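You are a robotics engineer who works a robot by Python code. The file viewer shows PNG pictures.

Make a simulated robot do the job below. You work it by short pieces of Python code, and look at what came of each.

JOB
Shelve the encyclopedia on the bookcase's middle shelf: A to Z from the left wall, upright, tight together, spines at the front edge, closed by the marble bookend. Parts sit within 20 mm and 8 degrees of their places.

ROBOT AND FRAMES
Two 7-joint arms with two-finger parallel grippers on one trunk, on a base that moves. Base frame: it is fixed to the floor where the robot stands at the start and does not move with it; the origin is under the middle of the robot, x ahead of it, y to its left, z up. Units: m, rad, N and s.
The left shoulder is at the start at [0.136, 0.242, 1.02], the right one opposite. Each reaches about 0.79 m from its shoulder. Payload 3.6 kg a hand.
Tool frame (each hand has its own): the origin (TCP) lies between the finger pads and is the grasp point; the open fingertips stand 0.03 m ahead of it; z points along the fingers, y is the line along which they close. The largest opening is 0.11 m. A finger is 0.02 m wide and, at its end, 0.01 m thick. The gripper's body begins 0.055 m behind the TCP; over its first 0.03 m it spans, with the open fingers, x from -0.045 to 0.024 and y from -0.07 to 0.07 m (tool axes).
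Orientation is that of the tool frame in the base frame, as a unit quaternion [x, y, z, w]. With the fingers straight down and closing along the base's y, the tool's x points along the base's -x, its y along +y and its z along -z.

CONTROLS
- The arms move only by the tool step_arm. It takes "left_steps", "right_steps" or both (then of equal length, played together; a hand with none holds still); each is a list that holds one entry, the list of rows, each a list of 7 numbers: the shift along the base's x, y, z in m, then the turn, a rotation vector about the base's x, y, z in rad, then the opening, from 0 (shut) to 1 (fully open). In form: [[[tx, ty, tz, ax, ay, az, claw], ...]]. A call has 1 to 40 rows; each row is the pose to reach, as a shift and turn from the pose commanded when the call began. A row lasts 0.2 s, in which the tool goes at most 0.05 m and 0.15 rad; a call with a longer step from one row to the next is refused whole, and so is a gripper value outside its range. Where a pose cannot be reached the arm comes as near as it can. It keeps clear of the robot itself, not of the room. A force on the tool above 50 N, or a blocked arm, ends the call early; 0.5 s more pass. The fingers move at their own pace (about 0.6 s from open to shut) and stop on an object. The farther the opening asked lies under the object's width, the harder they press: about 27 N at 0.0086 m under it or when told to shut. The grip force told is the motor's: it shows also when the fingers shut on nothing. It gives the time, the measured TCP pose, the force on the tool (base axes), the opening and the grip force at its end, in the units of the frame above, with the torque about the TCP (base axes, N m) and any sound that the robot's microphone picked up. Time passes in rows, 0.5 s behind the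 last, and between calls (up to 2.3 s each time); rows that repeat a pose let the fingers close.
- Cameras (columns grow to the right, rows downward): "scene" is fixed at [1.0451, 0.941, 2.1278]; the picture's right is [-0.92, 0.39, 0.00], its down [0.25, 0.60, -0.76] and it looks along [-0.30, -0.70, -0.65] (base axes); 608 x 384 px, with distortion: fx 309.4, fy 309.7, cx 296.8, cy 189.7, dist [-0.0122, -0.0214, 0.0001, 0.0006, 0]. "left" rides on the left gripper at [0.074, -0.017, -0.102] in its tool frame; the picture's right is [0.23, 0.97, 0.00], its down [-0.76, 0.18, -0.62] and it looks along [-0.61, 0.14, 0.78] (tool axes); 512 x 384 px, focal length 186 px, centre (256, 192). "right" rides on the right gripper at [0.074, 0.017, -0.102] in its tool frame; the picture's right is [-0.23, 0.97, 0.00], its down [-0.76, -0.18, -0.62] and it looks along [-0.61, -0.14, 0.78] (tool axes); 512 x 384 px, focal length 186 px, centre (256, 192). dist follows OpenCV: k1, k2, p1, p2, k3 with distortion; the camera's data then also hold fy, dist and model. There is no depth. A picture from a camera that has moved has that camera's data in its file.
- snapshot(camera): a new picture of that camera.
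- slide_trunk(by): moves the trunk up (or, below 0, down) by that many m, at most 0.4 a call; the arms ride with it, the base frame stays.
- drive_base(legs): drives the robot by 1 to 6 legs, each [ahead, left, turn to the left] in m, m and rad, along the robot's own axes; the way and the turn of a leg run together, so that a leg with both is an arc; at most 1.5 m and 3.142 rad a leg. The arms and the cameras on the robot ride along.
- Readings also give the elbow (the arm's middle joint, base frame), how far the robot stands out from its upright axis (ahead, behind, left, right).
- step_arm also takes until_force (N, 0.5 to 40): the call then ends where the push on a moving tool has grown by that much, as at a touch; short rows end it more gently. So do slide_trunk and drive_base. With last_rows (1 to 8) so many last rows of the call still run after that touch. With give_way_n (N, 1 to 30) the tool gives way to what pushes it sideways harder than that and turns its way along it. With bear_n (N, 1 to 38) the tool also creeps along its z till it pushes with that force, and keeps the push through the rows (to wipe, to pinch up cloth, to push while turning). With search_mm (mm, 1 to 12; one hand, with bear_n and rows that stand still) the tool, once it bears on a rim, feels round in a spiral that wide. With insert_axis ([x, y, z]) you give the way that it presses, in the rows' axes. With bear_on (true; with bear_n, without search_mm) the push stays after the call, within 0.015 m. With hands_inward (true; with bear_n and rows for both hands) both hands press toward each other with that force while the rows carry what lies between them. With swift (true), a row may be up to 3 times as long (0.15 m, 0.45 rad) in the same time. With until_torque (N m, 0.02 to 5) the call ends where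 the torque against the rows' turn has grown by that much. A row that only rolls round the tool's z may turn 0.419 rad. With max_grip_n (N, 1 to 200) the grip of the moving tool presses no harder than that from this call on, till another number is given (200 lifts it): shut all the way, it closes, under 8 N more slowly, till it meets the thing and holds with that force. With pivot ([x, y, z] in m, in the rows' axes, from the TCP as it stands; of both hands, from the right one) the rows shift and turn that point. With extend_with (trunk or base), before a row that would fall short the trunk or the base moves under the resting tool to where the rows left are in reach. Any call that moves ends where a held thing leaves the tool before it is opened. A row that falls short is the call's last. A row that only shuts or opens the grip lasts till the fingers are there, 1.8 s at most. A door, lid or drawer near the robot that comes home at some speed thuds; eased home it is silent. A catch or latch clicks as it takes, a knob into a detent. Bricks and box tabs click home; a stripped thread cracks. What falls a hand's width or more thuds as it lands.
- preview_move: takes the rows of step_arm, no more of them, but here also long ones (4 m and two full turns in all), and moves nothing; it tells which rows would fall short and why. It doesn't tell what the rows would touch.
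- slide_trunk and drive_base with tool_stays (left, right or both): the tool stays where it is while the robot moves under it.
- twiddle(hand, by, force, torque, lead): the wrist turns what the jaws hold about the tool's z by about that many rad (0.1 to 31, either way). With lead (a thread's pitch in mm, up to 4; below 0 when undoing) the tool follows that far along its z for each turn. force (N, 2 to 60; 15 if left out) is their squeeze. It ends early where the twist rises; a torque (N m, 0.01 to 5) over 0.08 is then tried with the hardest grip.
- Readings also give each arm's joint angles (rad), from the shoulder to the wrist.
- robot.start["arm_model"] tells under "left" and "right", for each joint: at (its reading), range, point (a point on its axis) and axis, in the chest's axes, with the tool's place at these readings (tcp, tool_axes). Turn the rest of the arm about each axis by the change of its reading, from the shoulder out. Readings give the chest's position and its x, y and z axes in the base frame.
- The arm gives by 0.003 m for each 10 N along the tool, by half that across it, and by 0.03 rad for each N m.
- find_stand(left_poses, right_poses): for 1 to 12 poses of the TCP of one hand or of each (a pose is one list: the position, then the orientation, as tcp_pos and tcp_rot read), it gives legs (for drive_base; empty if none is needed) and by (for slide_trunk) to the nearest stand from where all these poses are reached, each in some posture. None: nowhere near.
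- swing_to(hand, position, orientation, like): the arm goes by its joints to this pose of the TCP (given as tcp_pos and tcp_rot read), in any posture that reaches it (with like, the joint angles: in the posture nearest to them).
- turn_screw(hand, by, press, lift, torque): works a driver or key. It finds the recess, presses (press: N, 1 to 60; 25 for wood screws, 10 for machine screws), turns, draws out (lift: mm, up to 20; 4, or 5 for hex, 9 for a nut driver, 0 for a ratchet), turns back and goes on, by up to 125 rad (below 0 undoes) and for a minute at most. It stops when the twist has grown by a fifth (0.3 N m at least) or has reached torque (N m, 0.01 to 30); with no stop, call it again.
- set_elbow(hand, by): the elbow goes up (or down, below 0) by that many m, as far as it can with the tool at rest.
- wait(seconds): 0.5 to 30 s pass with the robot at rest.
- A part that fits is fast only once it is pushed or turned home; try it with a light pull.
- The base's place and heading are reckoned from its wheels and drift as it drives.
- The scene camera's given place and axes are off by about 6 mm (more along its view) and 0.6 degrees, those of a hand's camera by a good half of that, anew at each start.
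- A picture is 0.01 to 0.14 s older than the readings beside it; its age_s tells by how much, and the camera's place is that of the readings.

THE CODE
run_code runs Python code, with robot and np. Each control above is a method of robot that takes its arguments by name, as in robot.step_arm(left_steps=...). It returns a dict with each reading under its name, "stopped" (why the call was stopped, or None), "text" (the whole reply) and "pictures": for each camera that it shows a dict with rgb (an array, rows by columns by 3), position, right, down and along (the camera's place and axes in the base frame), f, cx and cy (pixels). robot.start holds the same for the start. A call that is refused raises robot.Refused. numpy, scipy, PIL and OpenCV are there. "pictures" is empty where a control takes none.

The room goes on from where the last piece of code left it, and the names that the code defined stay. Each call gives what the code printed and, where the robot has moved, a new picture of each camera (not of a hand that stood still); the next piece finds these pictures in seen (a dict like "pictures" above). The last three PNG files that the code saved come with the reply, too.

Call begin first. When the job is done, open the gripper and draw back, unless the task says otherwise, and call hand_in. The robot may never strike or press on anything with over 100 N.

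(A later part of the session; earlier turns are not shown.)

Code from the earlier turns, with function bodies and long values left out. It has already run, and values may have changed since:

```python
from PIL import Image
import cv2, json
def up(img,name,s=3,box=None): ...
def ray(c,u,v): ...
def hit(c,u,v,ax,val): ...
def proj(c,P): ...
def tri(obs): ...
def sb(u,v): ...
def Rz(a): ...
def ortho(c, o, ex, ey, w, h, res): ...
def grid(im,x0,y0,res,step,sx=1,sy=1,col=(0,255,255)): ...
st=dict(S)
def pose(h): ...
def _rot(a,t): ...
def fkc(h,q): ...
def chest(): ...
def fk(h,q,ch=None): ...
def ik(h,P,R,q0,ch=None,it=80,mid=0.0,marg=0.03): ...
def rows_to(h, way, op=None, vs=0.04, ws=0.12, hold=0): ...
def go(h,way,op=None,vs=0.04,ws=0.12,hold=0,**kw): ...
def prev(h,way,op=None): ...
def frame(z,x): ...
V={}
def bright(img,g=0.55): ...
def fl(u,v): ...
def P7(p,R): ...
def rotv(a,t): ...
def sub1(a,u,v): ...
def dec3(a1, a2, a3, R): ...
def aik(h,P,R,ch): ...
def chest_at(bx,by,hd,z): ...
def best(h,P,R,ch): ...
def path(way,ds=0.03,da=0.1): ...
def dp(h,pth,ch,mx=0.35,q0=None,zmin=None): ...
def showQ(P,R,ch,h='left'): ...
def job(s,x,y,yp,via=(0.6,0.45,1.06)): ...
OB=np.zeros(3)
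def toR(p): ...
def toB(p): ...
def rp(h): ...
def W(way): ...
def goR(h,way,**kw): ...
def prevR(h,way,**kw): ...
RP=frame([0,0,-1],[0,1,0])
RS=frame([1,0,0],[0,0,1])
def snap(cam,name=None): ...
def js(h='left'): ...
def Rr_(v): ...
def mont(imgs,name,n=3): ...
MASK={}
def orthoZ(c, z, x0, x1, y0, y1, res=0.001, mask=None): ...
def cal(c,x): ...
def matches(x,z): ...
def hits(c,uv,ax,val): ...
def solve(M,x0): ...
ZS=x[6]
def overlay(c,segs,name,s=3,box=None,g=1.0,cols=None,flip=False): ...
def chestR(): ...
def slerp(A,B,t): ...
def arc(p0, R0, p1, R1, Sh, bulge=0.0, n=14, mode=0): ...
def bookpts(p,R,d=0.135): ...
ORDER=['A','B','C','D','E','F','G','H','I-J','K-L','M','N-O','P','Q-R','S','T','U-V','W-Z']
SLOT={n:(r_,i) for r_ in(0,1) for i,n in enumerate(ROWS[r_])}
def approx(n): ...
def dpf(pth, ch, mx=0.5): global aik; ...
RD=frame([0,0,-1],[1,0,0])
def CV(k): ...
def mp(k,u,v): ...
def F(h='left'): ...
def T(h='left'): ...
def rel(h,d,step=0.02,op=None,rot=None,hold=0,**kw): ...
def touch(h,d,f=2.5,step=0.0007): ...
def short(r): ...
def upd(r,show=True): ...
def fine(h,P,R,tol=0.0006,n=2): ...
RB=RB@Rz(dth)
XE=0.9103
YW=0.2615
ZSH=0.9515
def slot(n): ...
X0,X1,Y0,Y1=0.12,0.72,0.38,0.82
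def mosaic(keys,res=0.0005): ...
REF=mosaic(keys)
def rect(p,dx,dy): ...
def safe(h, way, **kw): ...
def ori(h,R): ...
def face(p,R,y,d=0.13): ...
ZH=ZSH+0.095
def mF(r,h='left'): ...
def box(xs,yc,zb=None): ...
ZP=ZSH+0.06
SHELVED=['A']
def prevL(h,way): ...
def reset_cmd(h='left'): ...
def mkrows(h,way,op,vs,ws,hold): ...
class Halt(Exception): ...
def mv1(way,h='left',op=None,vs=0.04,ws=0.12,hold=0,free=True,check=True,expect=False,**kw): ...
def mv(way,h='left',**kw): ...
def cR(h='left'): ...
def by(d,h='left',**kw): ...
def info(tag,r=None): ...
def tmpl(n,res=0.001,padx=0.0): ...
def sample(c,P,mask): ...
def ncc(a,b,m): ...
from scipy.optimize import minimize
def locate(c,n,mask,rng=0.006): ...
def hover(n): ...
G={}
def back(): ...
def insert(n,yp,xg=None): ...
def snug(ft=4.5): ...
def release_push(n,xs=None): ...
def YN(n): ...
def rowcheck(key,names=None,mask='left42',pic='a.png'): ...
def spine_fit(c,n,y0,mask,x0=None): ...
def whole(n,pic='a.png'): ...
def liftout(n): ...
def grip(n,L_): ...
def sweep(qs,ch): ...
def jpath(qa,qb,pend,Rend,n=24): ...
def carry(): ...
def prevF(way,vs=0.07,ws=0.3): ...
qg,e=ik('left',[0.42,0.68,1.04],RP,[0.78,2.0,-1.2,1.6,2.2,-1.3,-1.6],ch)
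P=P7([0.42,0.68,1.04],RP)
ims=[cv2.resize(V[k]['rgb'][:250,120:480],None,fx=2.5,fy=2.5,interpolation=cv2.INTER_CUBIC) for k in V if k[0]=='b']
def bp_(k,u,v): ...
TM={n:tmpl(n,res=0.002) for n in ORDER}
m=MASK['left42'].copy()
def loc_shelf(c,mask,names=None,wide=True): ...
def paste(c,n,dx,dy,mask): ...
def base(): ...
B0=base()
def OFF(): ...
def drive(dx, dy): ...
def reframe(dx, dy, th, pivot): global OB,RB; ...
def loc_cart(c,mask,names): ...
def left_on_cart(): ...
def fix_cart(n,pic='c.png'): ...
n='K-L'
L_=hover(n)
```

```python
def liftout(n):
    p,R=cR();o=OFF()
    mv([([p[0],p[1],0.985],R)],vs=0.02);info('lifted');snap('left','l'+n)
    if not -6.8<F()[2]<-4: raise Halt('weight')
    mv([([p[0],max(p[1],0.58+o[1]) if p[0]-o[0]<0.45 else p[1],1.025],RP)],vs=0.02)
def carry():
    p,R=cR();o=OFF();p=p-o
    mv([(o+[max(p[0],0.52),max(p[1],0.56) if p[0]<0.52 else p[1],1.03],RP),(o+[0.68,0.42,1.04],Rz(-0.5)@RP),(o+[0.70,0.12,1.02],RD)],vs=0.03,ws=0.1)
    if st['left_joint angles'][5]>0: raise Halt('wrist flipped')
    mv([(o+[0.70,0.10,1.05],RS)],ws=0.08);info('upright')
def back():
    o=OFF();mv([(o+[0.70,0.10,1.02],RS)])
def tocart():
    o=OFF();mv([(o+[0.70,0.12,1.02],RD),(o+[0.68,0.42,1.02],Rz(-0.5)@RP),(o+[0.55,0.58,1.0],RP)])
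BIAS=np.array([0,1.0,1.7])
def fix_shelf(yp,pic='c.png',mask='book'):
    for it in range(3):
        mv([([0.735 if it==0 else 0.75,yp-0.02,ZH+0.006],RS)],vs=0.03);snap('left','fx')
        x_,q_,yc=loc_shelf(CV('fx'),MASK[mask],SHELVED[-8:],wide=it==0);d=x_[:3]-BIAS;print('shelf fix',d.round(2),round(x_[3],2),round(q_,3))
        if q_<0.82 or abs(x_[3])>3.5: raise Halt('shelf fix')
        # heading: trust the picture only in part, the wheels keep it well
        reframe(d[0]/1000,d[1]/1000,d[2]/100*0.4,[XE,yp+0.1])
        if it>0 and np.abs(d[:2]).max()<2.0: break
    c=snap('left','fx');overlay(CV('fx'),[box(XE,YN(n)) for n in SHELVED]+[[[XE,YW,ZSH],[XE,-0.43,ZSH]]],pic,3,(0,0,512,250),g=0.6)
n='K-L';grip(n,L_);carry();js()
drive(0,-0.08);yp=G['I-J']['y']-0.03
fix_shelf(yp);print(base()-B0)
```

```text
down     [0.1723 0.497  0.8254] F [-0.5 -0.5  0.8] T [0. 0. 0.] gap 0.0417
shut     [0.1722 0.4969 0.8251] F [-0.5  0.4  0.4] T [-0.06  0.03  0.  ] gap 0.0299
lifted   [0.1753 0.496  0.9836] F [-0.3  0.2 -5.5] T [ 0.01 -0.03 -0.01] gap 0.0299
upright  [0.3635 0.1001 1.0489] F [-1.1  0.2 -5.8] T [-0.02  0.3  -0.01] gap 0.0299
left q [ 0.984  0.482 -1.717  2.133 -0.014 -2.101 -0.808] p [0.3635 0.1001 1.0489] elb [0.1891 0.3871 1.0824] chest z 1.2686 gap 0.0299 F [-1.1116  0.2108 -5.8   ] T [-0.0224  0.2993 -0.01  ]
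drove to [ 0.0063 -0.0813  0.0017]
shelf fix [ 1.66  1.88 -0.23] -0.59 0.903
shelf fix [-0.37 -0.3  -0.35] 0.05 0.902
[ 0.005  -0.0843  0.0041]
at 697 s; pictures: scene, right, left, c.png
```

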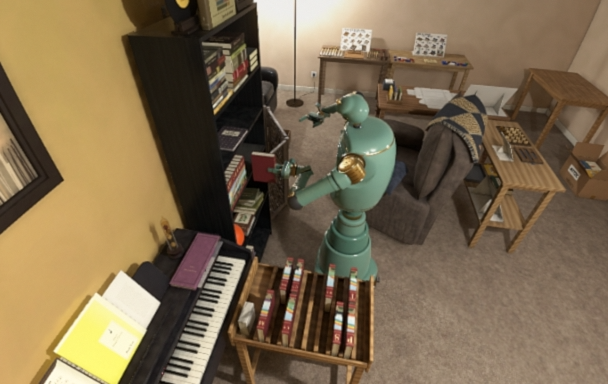

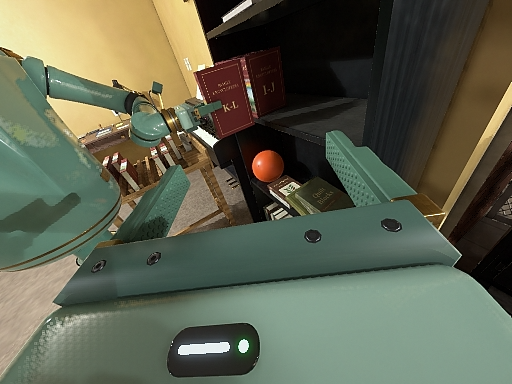

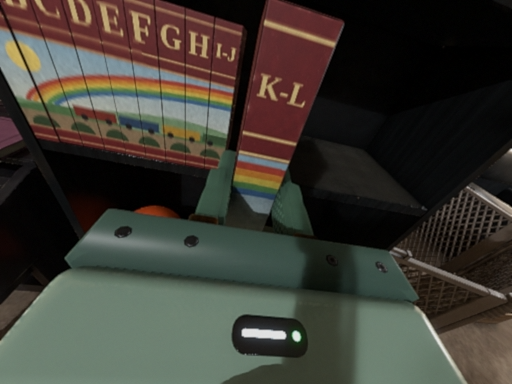

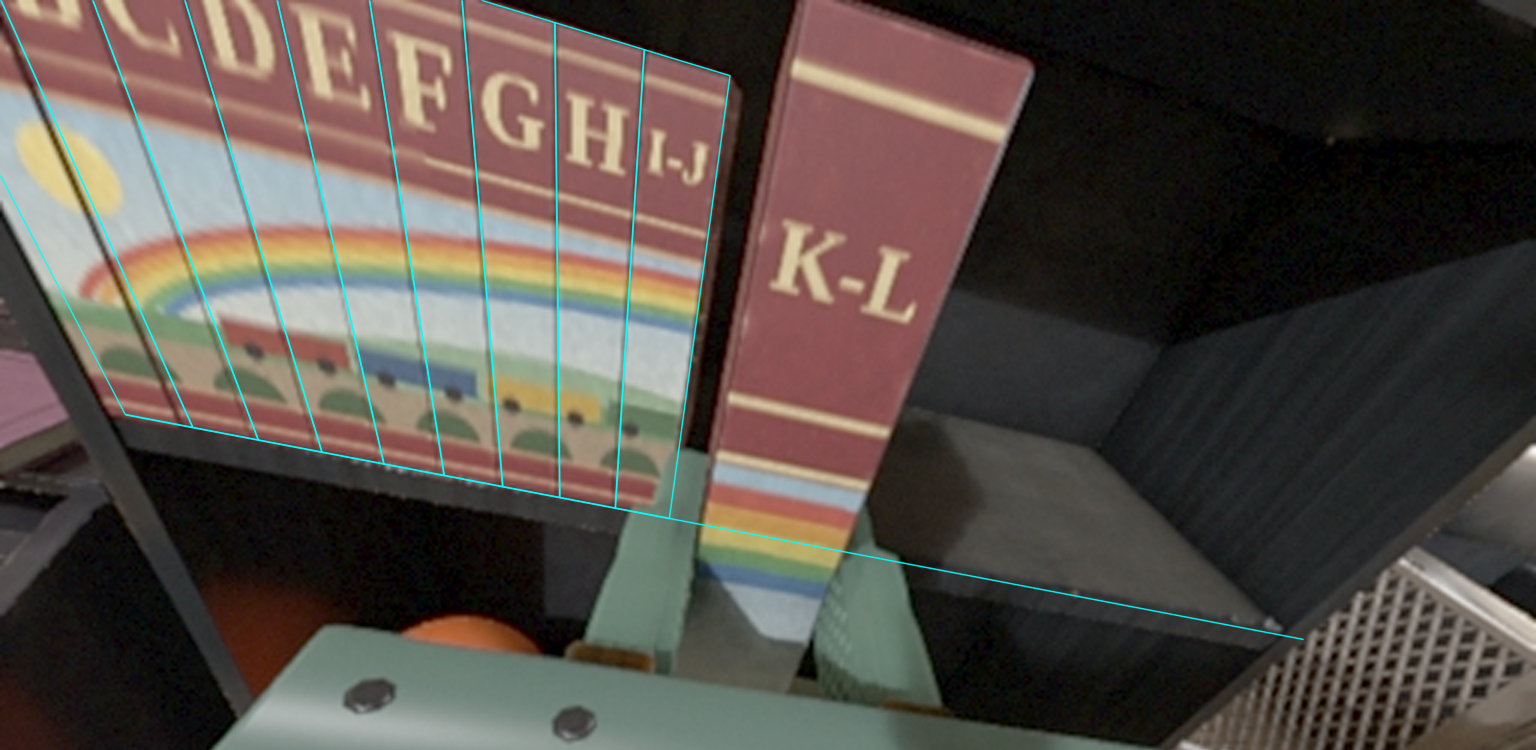

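```python
n='K-L';print(G[n]);insert(n,YN(n));snug();release_push(n);rowcheck('q'+n);js()
```

```text
{'off': array([-0.0006,  0.0015, -0.0088])}
in       [ 0.8741 -0.0315  1.0527] F [ 0.4  0.1 -5.7] T [-0.03  0.27  0.  ] gap 0.0299
side*    [ 0.8751 -0.0236  1.0545] F [ 1.3 -2.5 -5.5] T [ 0.02  0.25 -0.07] gap 0.0299
down*    [ 0.8749 -0.0234  1.0493] F [-0.5 -1.6 -2. ] T [-0.07  0.12 -0.05] gap 0.0299
snug     [ 0.8749 -0.0232  1.0493] F [ 0.2 -3.  -1. ] T [-0.1   0.1  -0.14] gap 0.0299
snug2    [ 0.8748 -0.023   1.0493] F [ 1.  -5.6 -1.4] T [-0.09  0.11 -0.2 ] gap 0.0299
open     [ 0.8759 -0.023   1.049 ] F [-0.4 -0.6  0.9] T [-0.   -0.01  0.  ] gap 0.0419
behind   [ 0.8189 -0.0236  1.0106] F [0.2 0.1 0.2] T [ 0.02 -0.01 -0.04] gap 0.0003
pushed   [ 0.8812 -0.0244  1.0115] F [-1.4 -0.  -0.3] T [-0.01  0.03  0.01] gap 0.0003
row {'F': (1.98, 3.7, 0.04, 0.98), 'G': (0.1, 2.36, 1.05, 0.97), 'H': (1.08, 4.47, -0.22, 0.97), 'I-J': (0.48, 7.17, -0.51, 0.97), 'K-L': (0.15, 4.27, 0.51, 0.78)}
left q [ 1.058  0.241 -1.663  1.801  0.016 -1.944 -0.859] p [ 0.7694 -0.0524  1.052 ] elb [0.5614 0.2328 1.0934] chest z 1.269 gap 0.042 F [ 0.2387  0.8905 -0.2   ] T [-0.0304 -0.0087  0.01  ]
at 727 s; pictures: scene, right, left, a.png
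```

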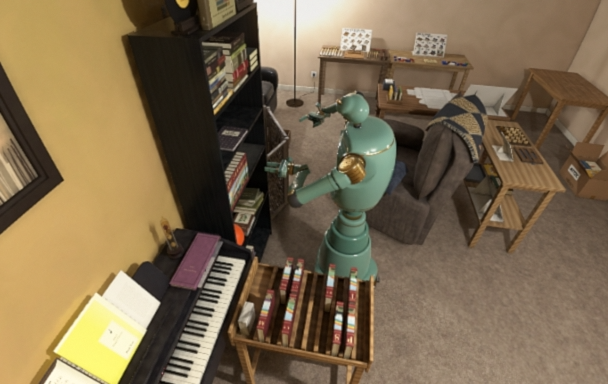

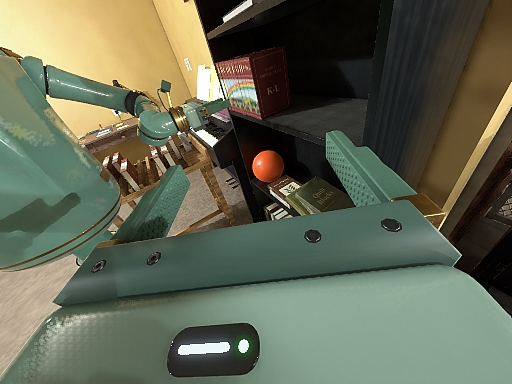

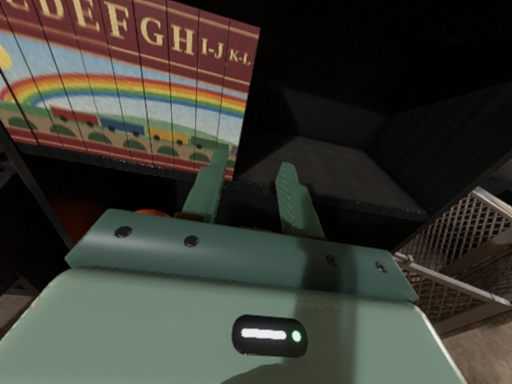

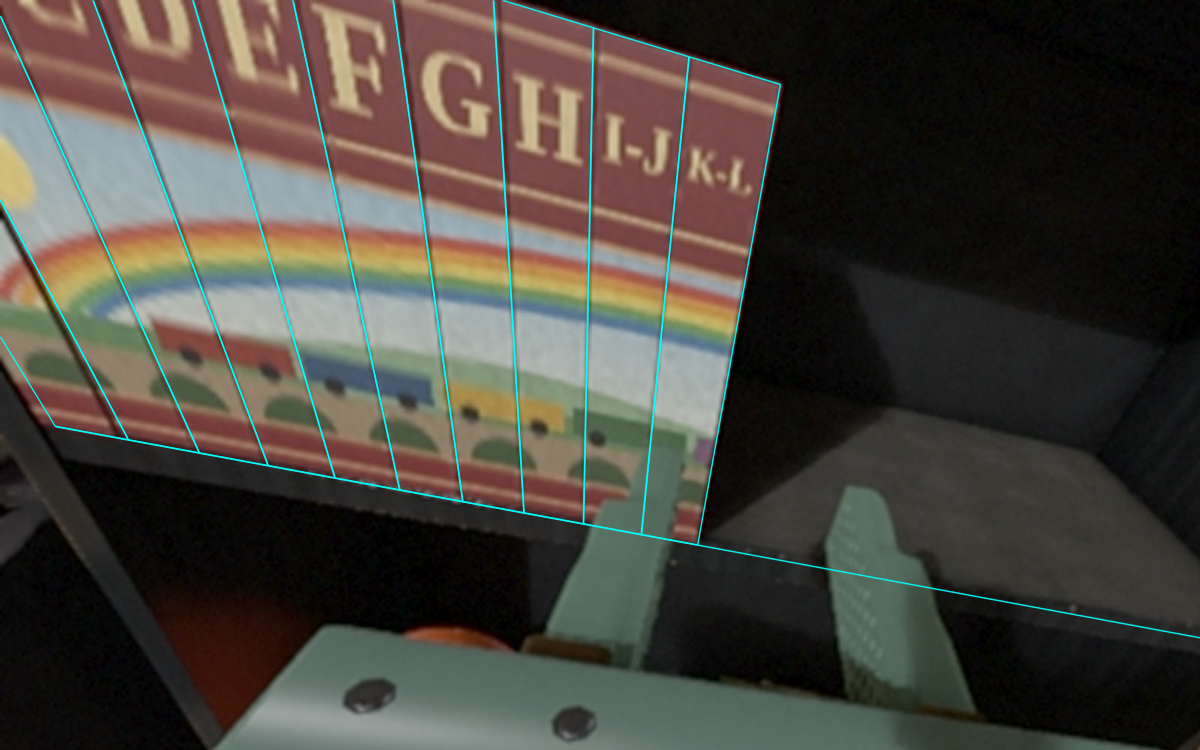

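```python
def probe_edge(y):
    mv([([0.82,y,0.939],RS),([0.870,y,0.939],RS)],op=0.0,vs=0.02)
    r=by([0.02,0,0],vs=0.0006,until_force=2.5,expect=True,free=False)
    if not r['stopped']: raise Halt('no edge felt')
    d=rp('left')[0][0]+0.03-XE;print('edge off by %.4f'%d,F().round(1))
    if abs(d)>0.007: raise Halt('edge')
    by([-0.06,0,0],vs=0.015);reframe(d,0,0,[0,0]);return d
def push_to(y,xs,x0=0.82):
    mv([([x0,y-0.001,ZP],RS)],op=0.0,hold=1)
    e=rp('left')[0]-[x0,y-0.001,ZP]
    if abs(e[1])>0.0008: mv([([x0+0.001,y-0.001-0.7*e[1],ZP],RS)],free=False);e[1]=0.7*e[1]
    else: e[1]=0
    mv([([xs-0.03+0.0008,y-e[1],ZP],RS)],vs=0.002,until_force=9,free=False);info('pushed')
    short_=xs-0.03-rp('left')[0][0]
    if short_>0.0008: by([short_,0,0],vs=0.001,free=False,check=False);info('pushed2')
    x_=rp('left')[0][0]+0.03
    by([-0.04,0,0],vs=0.01);return x_
def release_push(n,probe=True):
    y=rp('left')[0][1];G[n]['y']=y
    p,R=cR();mv1([([p[0],y,p[2]],R,0.38)],hold=3,free=False,check=False);info('open')
    by([-0.055,0,0],vs=0.008)
    if probe: probe_edge(y+0.05)
    G[n]['x']=push_to(y,XE+0.001)
    mv([([0.77,y-0.03,1.05],RS)],op=0.38);snap('left','q'+n);SHELVED.append(n)
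y=G['K-L']['y'];d=probe_edge(y+0.05)
if d>0.001: push_to(y,XE+0.001,0.86)
mv([([0.77,y-0.03,1.05],RS)],op=0.38);snap('left','qK-L');rowcheck('qK-L',pic=None)
```

```text
edge off by 0.0024 [-0.9  0.3  0.7]
pushed   [ 0.8808 -0.0242  1.0116] F [-1.6 -0.2  1.1] T [ 0.   -0.02 -0.03] gap 0.0
row {'F': (2.04, 0.61, -0.35, 0.98), 'G': (0.43, -0.22, 0.54, 0.97), 'H': (1.5, 1.88, -0.7, 0.97), 'I-J': (0.72, 4.5, -0.94, 0.97), 'K-L': (0.49, 3.94, 0.06, 0.78)}
at 742 s; pictures: scene, right, left
```

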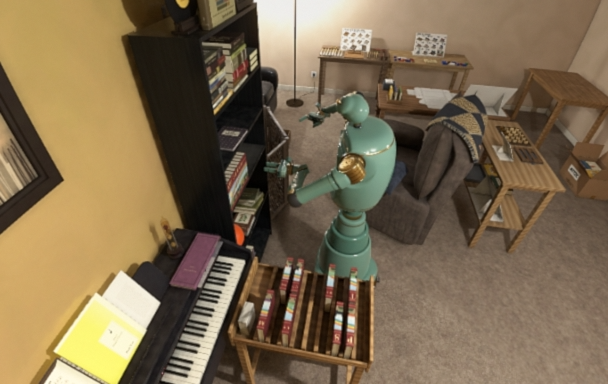

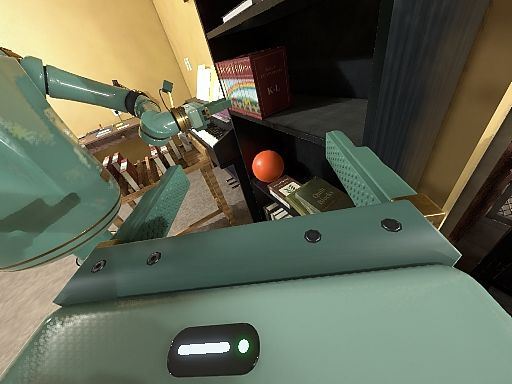

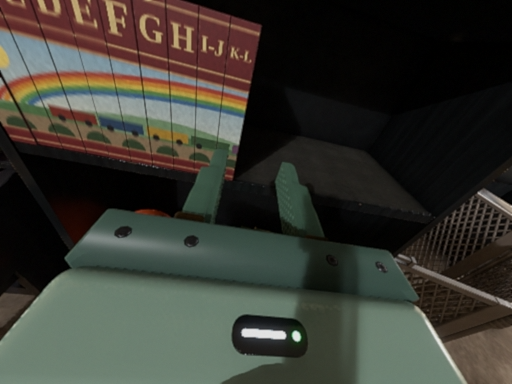

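```python
def fetch(n):
    print('=====',n);k=ORDER.index(n);assert SHELVED==ORDER[:k]
    s=slot(n);back()
    drive(min(s[0]-0.51,0.03),0.0 if SLOT[n][0] else -0.05)
    tocart();fix_cart(n);L_=hover(n);grip(n,L_);carry()
def put(n,pic='a.png'):
    drive(0,YN(n)-0.07);fix_shelf(YN(n),pic=None)
    insert(n,YN(n));snug();release_push(n);rowcheck('q'+n,pic=pic)
fetch('M');put('M');js()
```

```text
===== M
drove to [ 0.0286 -0.0016  0.0081]
cart fix ['M', 'N-O', 'Q-R', 'U-V'] [-5.9  -2.4   0.46] 0.931
locate M [0.0005 0.0006 0.0024 0.8847]
down     [0.6068 0.6969 0.825 ] F [ 0.9 -0.7  0.3] T [0.02 0.03 0.01] gap 0.0418
shut     [0.6066 0.6968 0.8248] F [-0.4 -0.2  0.5] T [-0.04 -0.    0.1 ] gap 0.0299
lifted   [0.6088 0.6955 0.9839] F [ 0.5  0.2 -4.3] T [-0.01 -0.04  0.  ] gap 0.0299
upright  [0.7325 0.1009 1.0486] F [-0.1 -0.1 -6.1] T [-0.01  0.3   0.01] gap 0.0299
drove to [ 0.0018 -0.1215  0.0045]
shelf fix [3.28 0.28 0.69] 0.03 0.882
shelf fix [-1.78 -0.43 -0.1 ] 1.31 0.88
in       [ 0.8766 -0.0622  1.053 ] F [-0.1  0.  -5. ] T [0.02 0.3  0.01] gap 0.0299
side*    [ 0.8756 -0.053   1.0523] F [ 0.5 -1.  -5.4] T [-0.06  0.27 -0.24] gap 0.0299
down*    [ 0.8756 -0.0532  1.0451] F [-0.4 -1.2 -1.7] T [-0.1   0.22 -0.07] gap 0.0299
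snug     [ 0.8756 -0.0532  1.0451] F [-0.2 -1.8 -2.4] T [ 0.    0.   -0.22] gap 0.0299
snug1    [ 0.8756 -0.0532  1.0451] F [ 0.5 -5.3 -2.7] T [-0.07 -0.06 -0.17] gap 0.0299
open     [ 0.876  -0.0529  1.0449] F [0.  0.  0.9] T [ 0.01 -0.01  0.05] gap 0.0418
edge off by 0.0011 [-1.5  0.8  0.4]
pushed   [ 0.8817 -0.0523  1.0115] F [-1.8  0.1  0.9] T [ 0.03 -0.01 -0.01] gap 0.0002
row {'G': (0.75, 0.03, -0.45, 0.97), 'H': (1.57, 1.32, -1.47, 0.97), 'I-J': (0.84, 2.87, -1.62, 0.96), 'K-L': (0.71, 2.85, -0.67, 0.79), 'M': (-0.1, 1.89, -2.52, 0.97)}
left q [ 1.037  0.267 -1.63   1.792 -0.028 -1.892 -0.894] p [ 0.7707 -0.0838  1.0512] elb [0.5486 0.2006 1.0888] chest z 1.2697 gap 0.0421 F [-0.9428 -0.0328  0.5   ] T [-0.0442 -0.0418  0.    ]
at 816 s; pictures: scene, right, left, a.png
```

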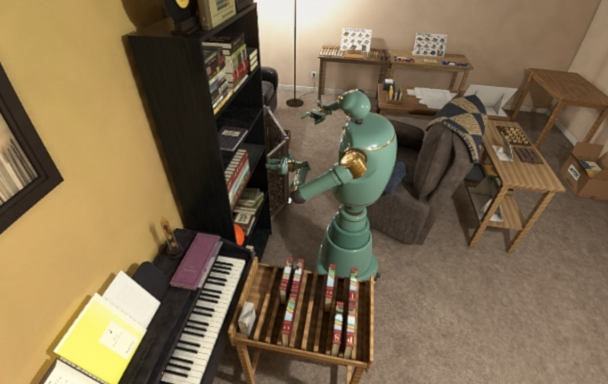

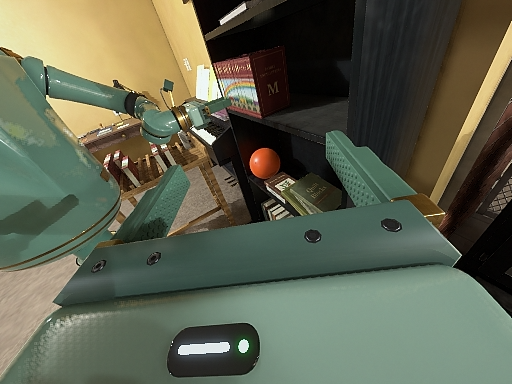

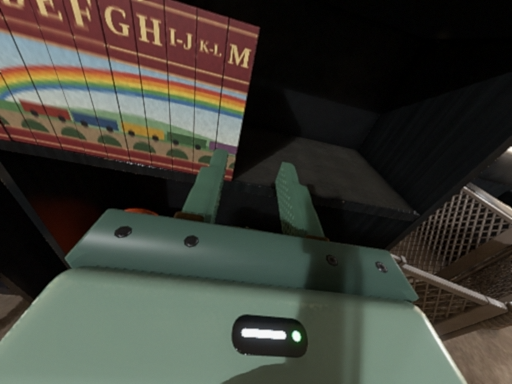

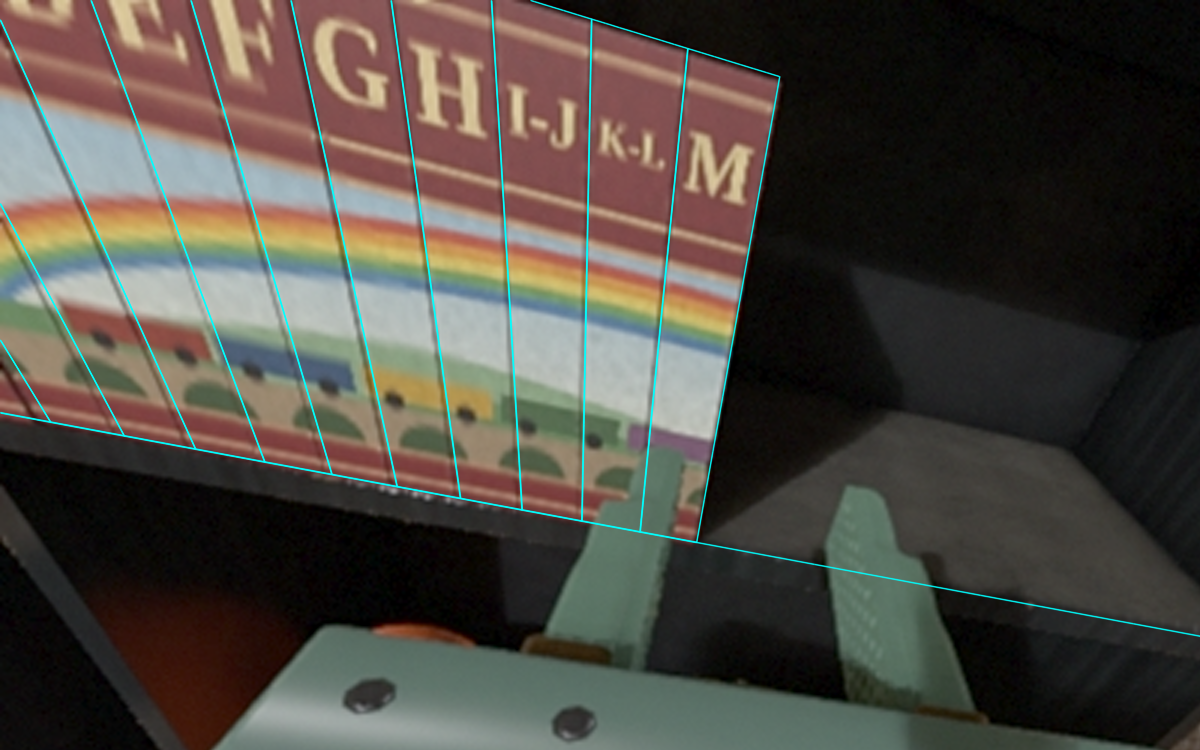

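```python
def fetch(n):
    print('=====',n);k=ORDER.index(n);assert SHELVED==ORDER[:k]
    s=slot(n);back()
    drive(min(s[0]-0.52,-0.01),0.0 if SLOT[n][0] else -0.05)
    tocart();fix_cart(n);L_=hover(n);grip(n,L_);carry()
fetch('N-O');put('N-O');fetch('P');put('P','b.png');js()
```

```text
===== N-O
drove to [-0.0099 -0.051   0.0001]
cart fix ['N-O', 'Q-R'] [-1.79  1.9  -0.07] 0.968
locate N-O [ 0.0008  0.0004 -0.0088  0.9063]
down     [0.5507 0.4962 0.8258] F [-0.3  0.6  0.5] T [0.01 0.03 0.01] gap 0.0421
shut     [0.5521 0.4954 0.8262] F [ 0.1 -0.1  0.1] T [0.04 0.01 0.14] gap 0.03
lifted   [0.5525 0.4947 0.9864] F [ 0.1  0.4 -4.5] T [-0.01 -0.02 -0.03] gap 0.03
upright  [0.6917 0.0469 1.0493] F [-0.2  0.8 -5. ] T [0.02 0.29 0.01] gap 0.03
drove to [-0.0005 -0.1534  0.0049]
shelf fix [ 1.75 -1.63  0.38] 0.16 0.867
shelf fix [-0.85  0.23  0.02] -0.84 0.865
in       [ 0.8754 -0.0929  1.052 ] F [ 0.6 -0.1 -4.8] T [ 0.02  0.31 -0.03] gap 0.03
side*    [ 0.8753 -0.0827  1.0518] F [ 0.8 -2.4 -5.4] T [-0.03  0.32 -0.1 ] gap 0.03
down*    [ 0.8742 -0.0833  1.0459] F [-0.7 -1.9 -1.6] T [-0.05  0.2  -0.02] gap 0.03
snug     [ 0.8742 -0.0833  1.0459] F [-0.4 -2.  -1.5] T [-0.05  0.2  -0.05] gap 0.03
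snug2    [ 0.8742 -0.0829  1.0459] F [ 0.5 -5.7 -1.5] T [-0.07  0.17 -0.24] gap 0.03
open     [ 0.8749 -0.0819  1.0451] F [ 0.4  0.3 -0.5] T [ 0.02 -0.01  0.  ] gap 0.0418
edge off by 0.0027 [-1.7 -0.3 -0.5]
pushed   [ 0.8809 -0.0833  1.0119] F [-2.4  0.3  1. ] T [-0.03 -0.02  0.  ] gap 0.0001
row {'H': (2.06, 0.86, 0.55, 0.97), 'I-J': (1.67, 2.94, 0.28, 0.95), 'K-L': (1.66, 3.24, 1.17, 0.8), 'M': (0.37, 0.71, -0.5, 0.96), 'N-O': (1.2, 3.04, -1.38, 0.97)}
===== P
drove to [-0.2958  0.0069  0.0023]
cart fix ['P', 'S', 'T', 'W-Z'] [-7.92  1.71  0.8 ] 0.927
locate P [ 0.0004  0.0008 -0.0069  0.883 ]
down     [0.2286 0.6965 0.8263] F [-0.2 -0.4 -1.1] T [-0.   -0.01 -0.02] gap 0.042
shut     [0.2274 0.696  0.8273] F [-1.2 -0.7  1. ] T [0.1  0.12 0.06] gap 0.0297
lifted   [0.229  0.697  0.9845] F [-0.8  0.7 -5.7] T [-0.03 -0.02 -0.01] gap 0.0297
upright  [0.408  0.1075 1.0506] F [-0.4 -0.4 -5.2] T [-0.02  0.31  0.01] gap 0.0297
drove to [ 0.0035 -0.1938 -0.0007]
shelf fix [4.1  0.13 0.03] 0.81 0.858
shelf fix [-1.42 -0.41 -0.17] 1.36 0.853
in       [ 0.8756 -0.1209  1.0507] F [-0.2 -0.2 -4.7] T [ 0.02  0.3  -0.03] gap 0.0297
side*    [ 0.8762 -0.1141  1.0511] F [ 0.5 -1.8 -5.6] T [ 0.04  0.32 -0.08] gap 0.0297
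down*    [ 0.8744 -0.1121  1.0446] F [ 0.4 -1.7 -2.6] T [-0.1   0.13 -0.05] gap 0.0297
snug     [ 0.8748 -0.1123  1.0448] F [-0.1 -2.3 -1.2] T [-0.03  0.15 -0.09] gap 0.0297
snug2    [ 0.8747 -0.1121  1.0448] F [ 0.8 -5.6 -1.7] T [ 0.01  0.14 -0.21] gap 0.0297
open     [ 0.8755 -0.1107  1.0447] F [-0.2  0.6  0.4] T [-0.02  0.03  0.01] gap 0.0419
edge off by 0.0020 [-1.7  0.6  0.8]
pushed   [ 0.8809 -0.1115  1.0126] F [-2.6  0.5  0.8] T [-0.03 -0.05 -0.01] gap 0.0002
row {'I-J': (2.81, 3.27, 0.25, 0.95), 'K-L': (3.1, 4.07, 1.04, 0.8), 'M': (1.48, 1.27, -0.45, 0.96), 'N-O': (2.25, 3.22, -1.22, 0.97), 'P': (0.92, 4.15, -0.56, 0.98)}
left q [ 1.     0.311 -1.58   1.841 -0.07  -1.857 -0.949] p [ 0.77   -0.1407  1.0503] elb [0.5456 0.1482 1.0781] chest z 1.2669 gap 0.0417 F [ 0.916  0.247 -1.   ] T [-0.0416  0.0084  0.04  ]
at 963 s; pictures: scene, right, left, a.png, b.png
```

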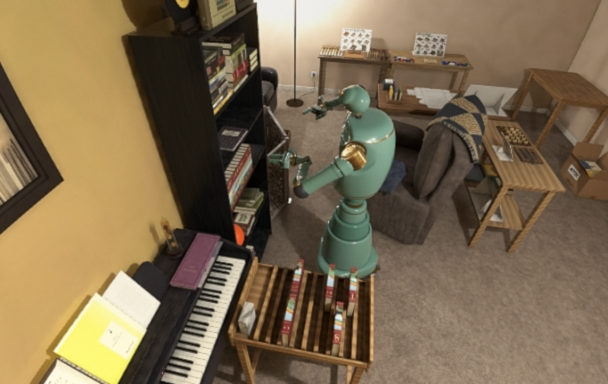

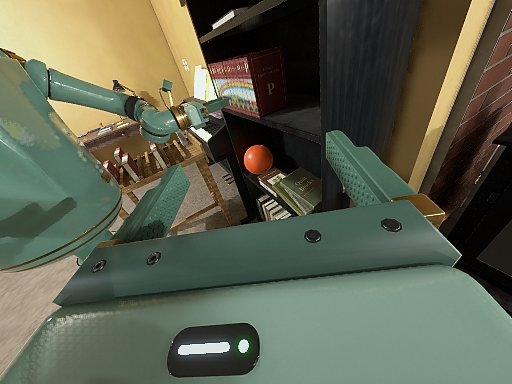

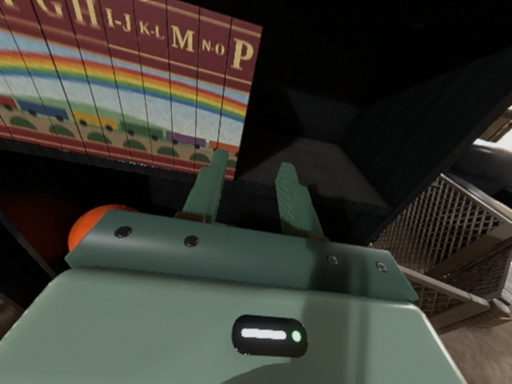

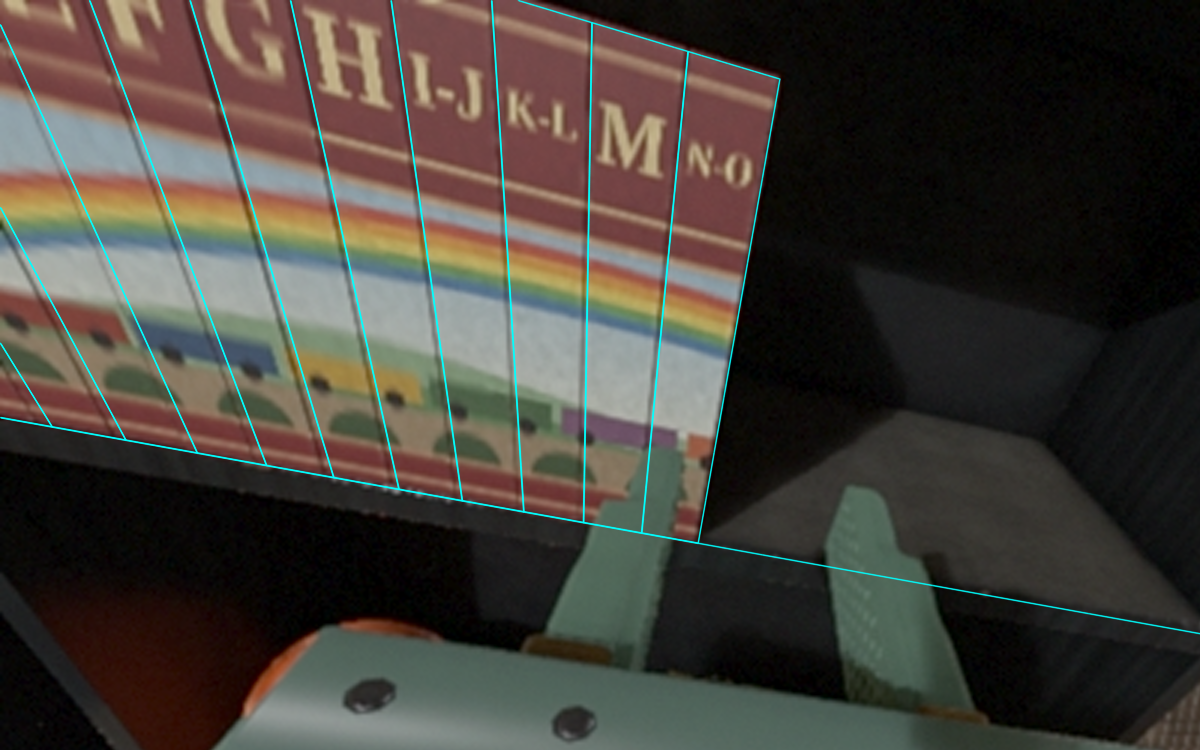

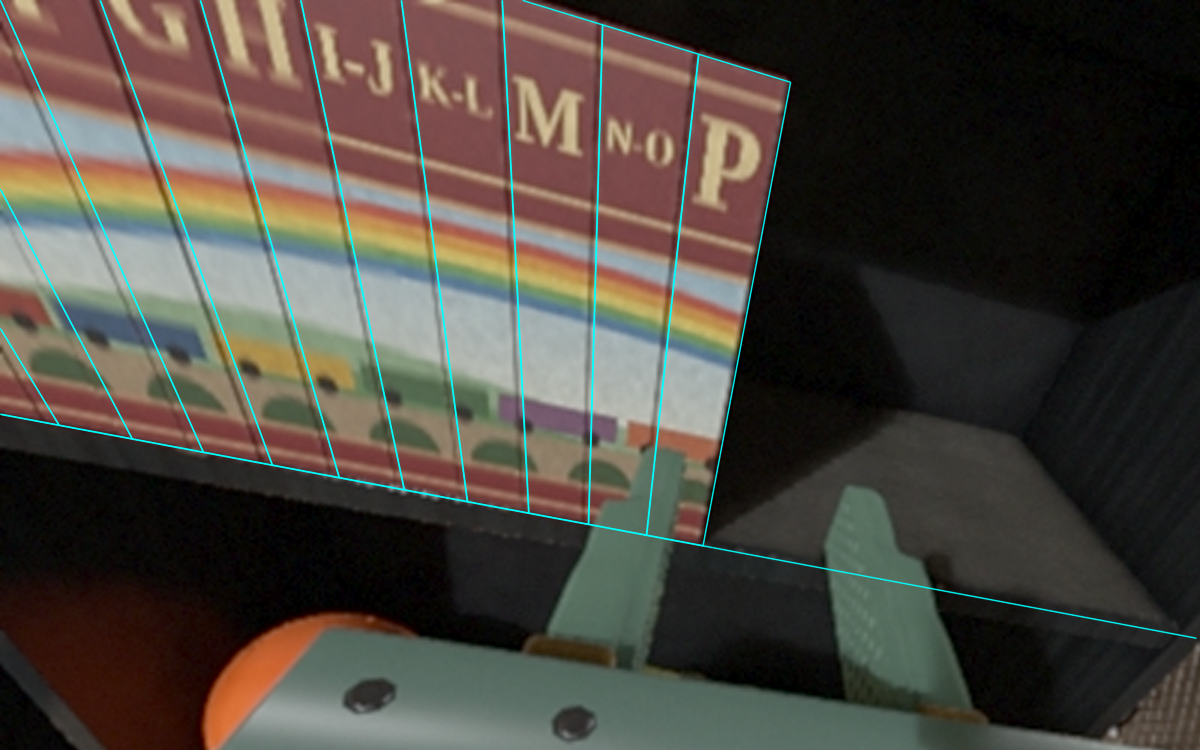

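```python
c=CV('dA')
ims=[]
for z in(0.0,0.25):
    im=ortho(c,[1.0,0.5,z],[0,-1,0],[-1,0,0],1.7,1.4,0.002);im=grid(bright(im,0.7),0.5,1.0,0.002,0.2,-1,-1)
    for dy in(0,-0.37): cv2.circle(im,(int((0.5-B0[1]-dy)/0.002),int((1.0-B0[0])/0.002)),int(0.3/0.002),(255,0,0),1)
    ims.append(im)
Image.fromarray(np.hstack(ims)).save('c.png')
def fix_shelf(yp,pic='c.png',mask='book'):
    for it in range(3):
        mv([([0.735 if it==0 else 0.75,yp-0.02,ZH+0.006],RS)],vs=0.03);snap('left','fx')
        x_,q_,yc=loc_shelf(CV('fx'),MASK[mask],SHELVED[-8:],wide=it==0);d=x_[:3]-BIAS;print('shelf fix',d.round(2),round(x_[3],2),round(q_,3))
        if q_<0.78 or abs(x_[3])>3.5: raise Halt('shelf fix')
        reframe(d[0]/1000,d[1]/1000,d[2]/100*0.4,[XE,yp+0.1])
        if it>0 and np.abs(d[:2]).max()<2.0: break
fetch('Q-R');put('Q-R');js()
```

```text
===== Q-R
drove to [-0.0209 -0.0484  0.0009]
cart fix ['Q-R', 'W-Z'] [-3.47  1.94  0.01] 0.975
locate Q-R [ 0.0007  0.0012 -0.0013  0.8996]
down     [0.5003 0.4985 0.8262] F [0.4 1.1 0. ] T [-0.01  0.02 -0.01] gap 0.0417
shut     [0.4997 0.4985 0.8264] F [-0.2  0.3  0.5] T [0.41 0.07 0.08] gap 0.0297
lifted   [0.4997 0.498  0.9856] F [-0.4 -0.6 -5.6] T [ 0.02 -0.03 -0.01] gap 0.0297
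upright  [0.6835 0.0475 1.0488] F [ 0.3  0.2 -5.7] T [0.05 0.31 0.  ] gap 0.0297
drove to [ 0.0001 -0.2136  0.0008]
shelf fix [ 1.02 -1.19 -1.43] 0.75 0.864
shelf fix [-0.89 -0.09 -0.3 ] 1.27 0.867
in       [ 0.8756 -0.1532  1.0548] F [ 0.4  0.1 -6.1] T [-0.    0.29 -0.02] gap 0.0297
side*    [ 0.8762 -0.142   1.0531] F [ 0.9 -1.8 -4.7] T [ 0.01  0.29 -0.09] gap 0.0297
down*    [ 0.8744 -0.1431  1.047 ] F [-0.3 -2.6 -1.6] T [-0.07  0.19 -0.03] gap 0.0297
snug     [ 0.8772 -0.1427  1.0481] F [-0.1 -2.1 -3.9] T [-0.04  0.14 -0.09] gap 0.0297
snug2    [ 0.8771 -0.1425  1.048 ] F [ 0.3 -5.8 -3.1] T [-0.01  0.12 -0.17] gap 0.0297
open     [ 0.8743 -0.1426  1.0472] F [-0.   0.6  0.1] T [-0.01 -0.01  0.02] gap 0.0418
edge off by 0.0044 [-1.8  0.7  1.3]
pushed   [ 0.8805 -0.1416  1.0113] F [-3.   0.7  1.1] T [ 0.    0.01 -0.02] gap 0.0
row {'K-L': (3.48, 0.96, 0.86, 0.79), 'M': (1.46, -1.53, -0.64, 0.96), 'N-O': (2.51, 0.23, -1.29, 0.96), 'P': (1.72, 2.15, -0.76, 0.97), 'Q-R': (2.14, 1.07, -1.74, 0.98)}
left q [ 1.016  0.276 -1.592  1.798 -0.059 -1.848 -0.941] p [ 0.7713 -0.1724  1.0492] elb [0.5435 0.1132 1.0821] chest z 1.2671 gap 0.0424 F [0.4149 0.279  0.2   ] T [0.0222 0.0029 0.01  ]
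at 1037 s; pictures: scene, right, left, c.png, a.png
```

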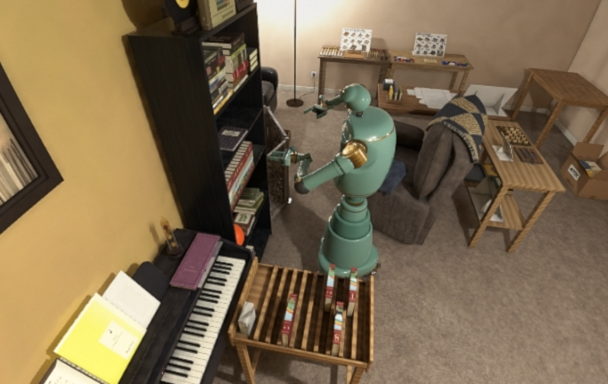

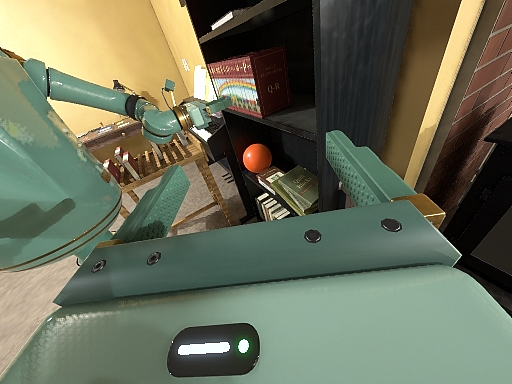

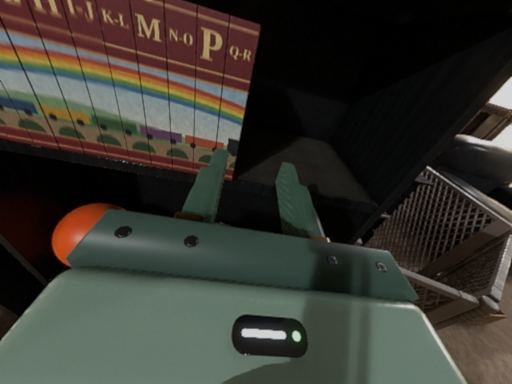

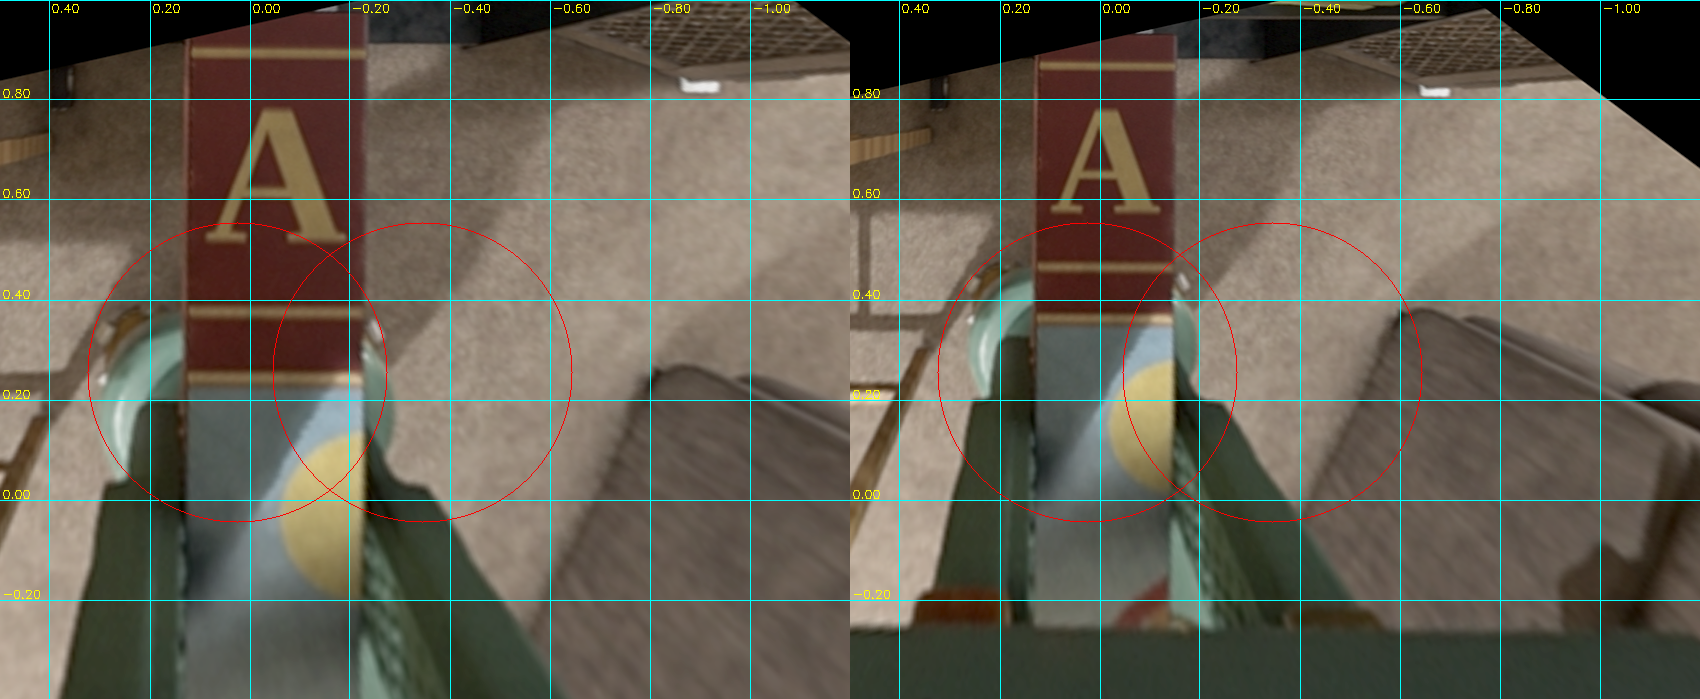

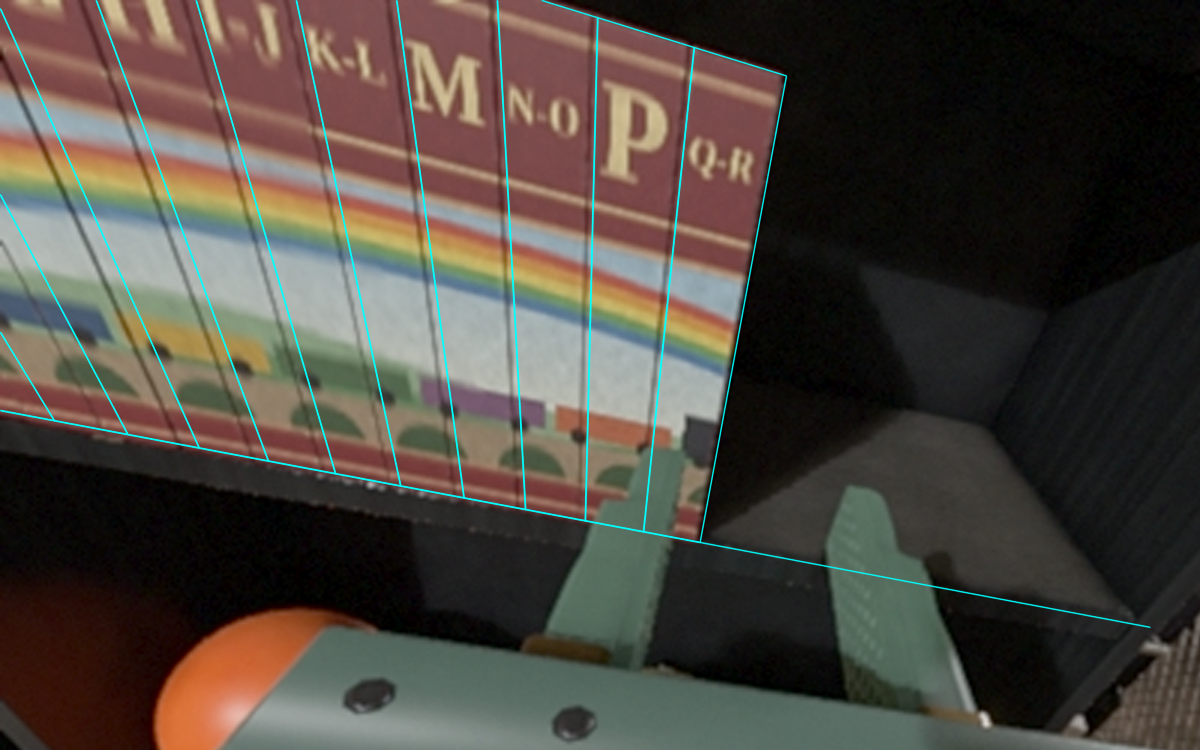

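```python
BIAS[0]=-2.0
def put(n,pic='a.png'):
    drive(0,max(YN(n)-0.07,-0.32));fix_shelf(YN(n),pic=None)
    insert(n,YN(n));snug();release_push(n);rowcheck('q'+n,pic=pic)
fetch('S');put('S');fetch('T');put('T','b.png');js()
```

```text
===== S
drove to [-0.2408  0.0008  0.0157]
cart fix ['S', 'T', 'W-Z'] [-17.52  -2.93   1.78] 0.898
locate S [ 0.0007 -0.0006 -0.0114  0.8634]
down     [0.2817 0.6961 0.8257] F [ 0.9 -0.   0.4] T [0.01 0.01 0.  ] gap 0.0424
shut     [0.2819 0.6958 0.826 ] F [-0.7  0.1  0.3] T [0.08 0.03 0.11] gap 0.0296
lifted   [0.2827 0.696  0.9841] F [ 0.3  0.2 -5.4] T [-0.02  0.03  0.  ] gap 0.0296
upright  [0.468  0.1079 1.0504] F [-0.4  0.4 -4.6] T [-0.    0.28  0.  ] gap 0.0296
drove to [-0.0023 -0.2436  0.0049]
shelf fix [ 5.79 -2.09 -1.81] -0.36 0.865
shelf fix [ 0.48  0.16 -0.82] 1.25 0.867
in       [ 0.8775 -0.183   1.0516] F [-0.  -0.5 -5. ] T [-0.03  0.29  0.  ] gap 0.0296
side*    [ 0.8748 -0.174   1.051 ] F [ 0.1 -1.8 -6.2] T [ 0.12  0.27 -0.06] gap 0.0296
down*    [ 0.8764 -0.1723  1.0445] F [-0.6 -1.  -1.6] T [-0.08  0.19 -0.04] gap 0.0296
snug     [ 0.8765 -0.1723  1.0445] F [-1.3 -1.9 -1.2] T [-0.06  0.21 -0.07] gap 0.0296
snug3    [ 0.8764 -0.1721  1.0445] F [ 0.8 -4.8 -1.6] T [-0.05  0.21 -0.17] gap 0.0296
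open     [ 0.875  -0.1712  1.0439] F [-0.8  0.1  0. ] T [0.03 0.01 0.  ] gap 0.0418
edge off by 0.0009 [-1.8  0.7  1.3]
pushed   [ 0.8807 -0.1716  1.0106] F [-2.9 -0.4  0.4] T [-0.01 -0.03 -0.07] gap 0.0
row {'M': (0.3, -0.94, -0.99, 0.96), 'N-O': (1.1, 0.44, -1.61, 0.96), 'P': (0.61, 2.01, -1.05, 0.97), 'Q-R': (1.07, 1.05, -2.06, 0.97), 'S': (0.46, 4.45, -1.55, 0.98)}
===== T
drove to [-0.2902 -0.0449  0.0164]
cart fix ['T', 'W-Z'] [-13.79  -0.88   1.18] 0.896
locate T [ 0.0006 -0.0007 -0.0077  0.653 ]
Traceback (most recent call last):
  File "code66", line 6, in <module>
    fetch('S');put('S');fetch('T');put('T','b.png');js()
                        ~~~~~^^^^^
  File "code64", line 6, in fetch
    tocart();fix_cart(n);L_=hover(n);grip(n,L_);carry()
                                     ~~~~^^^^^^
  File "code48", line 9, in grip
    if q<0.8 or abs(dx)>0.004 or abs(dy)>0.006 or abs(th)>0.03: raise Halt('locate')
                                                                ^^^^^^^^^^^^^^^^^^^^
Halt: locate
at 1129 s; pictures: scene, right, left, a.png
```

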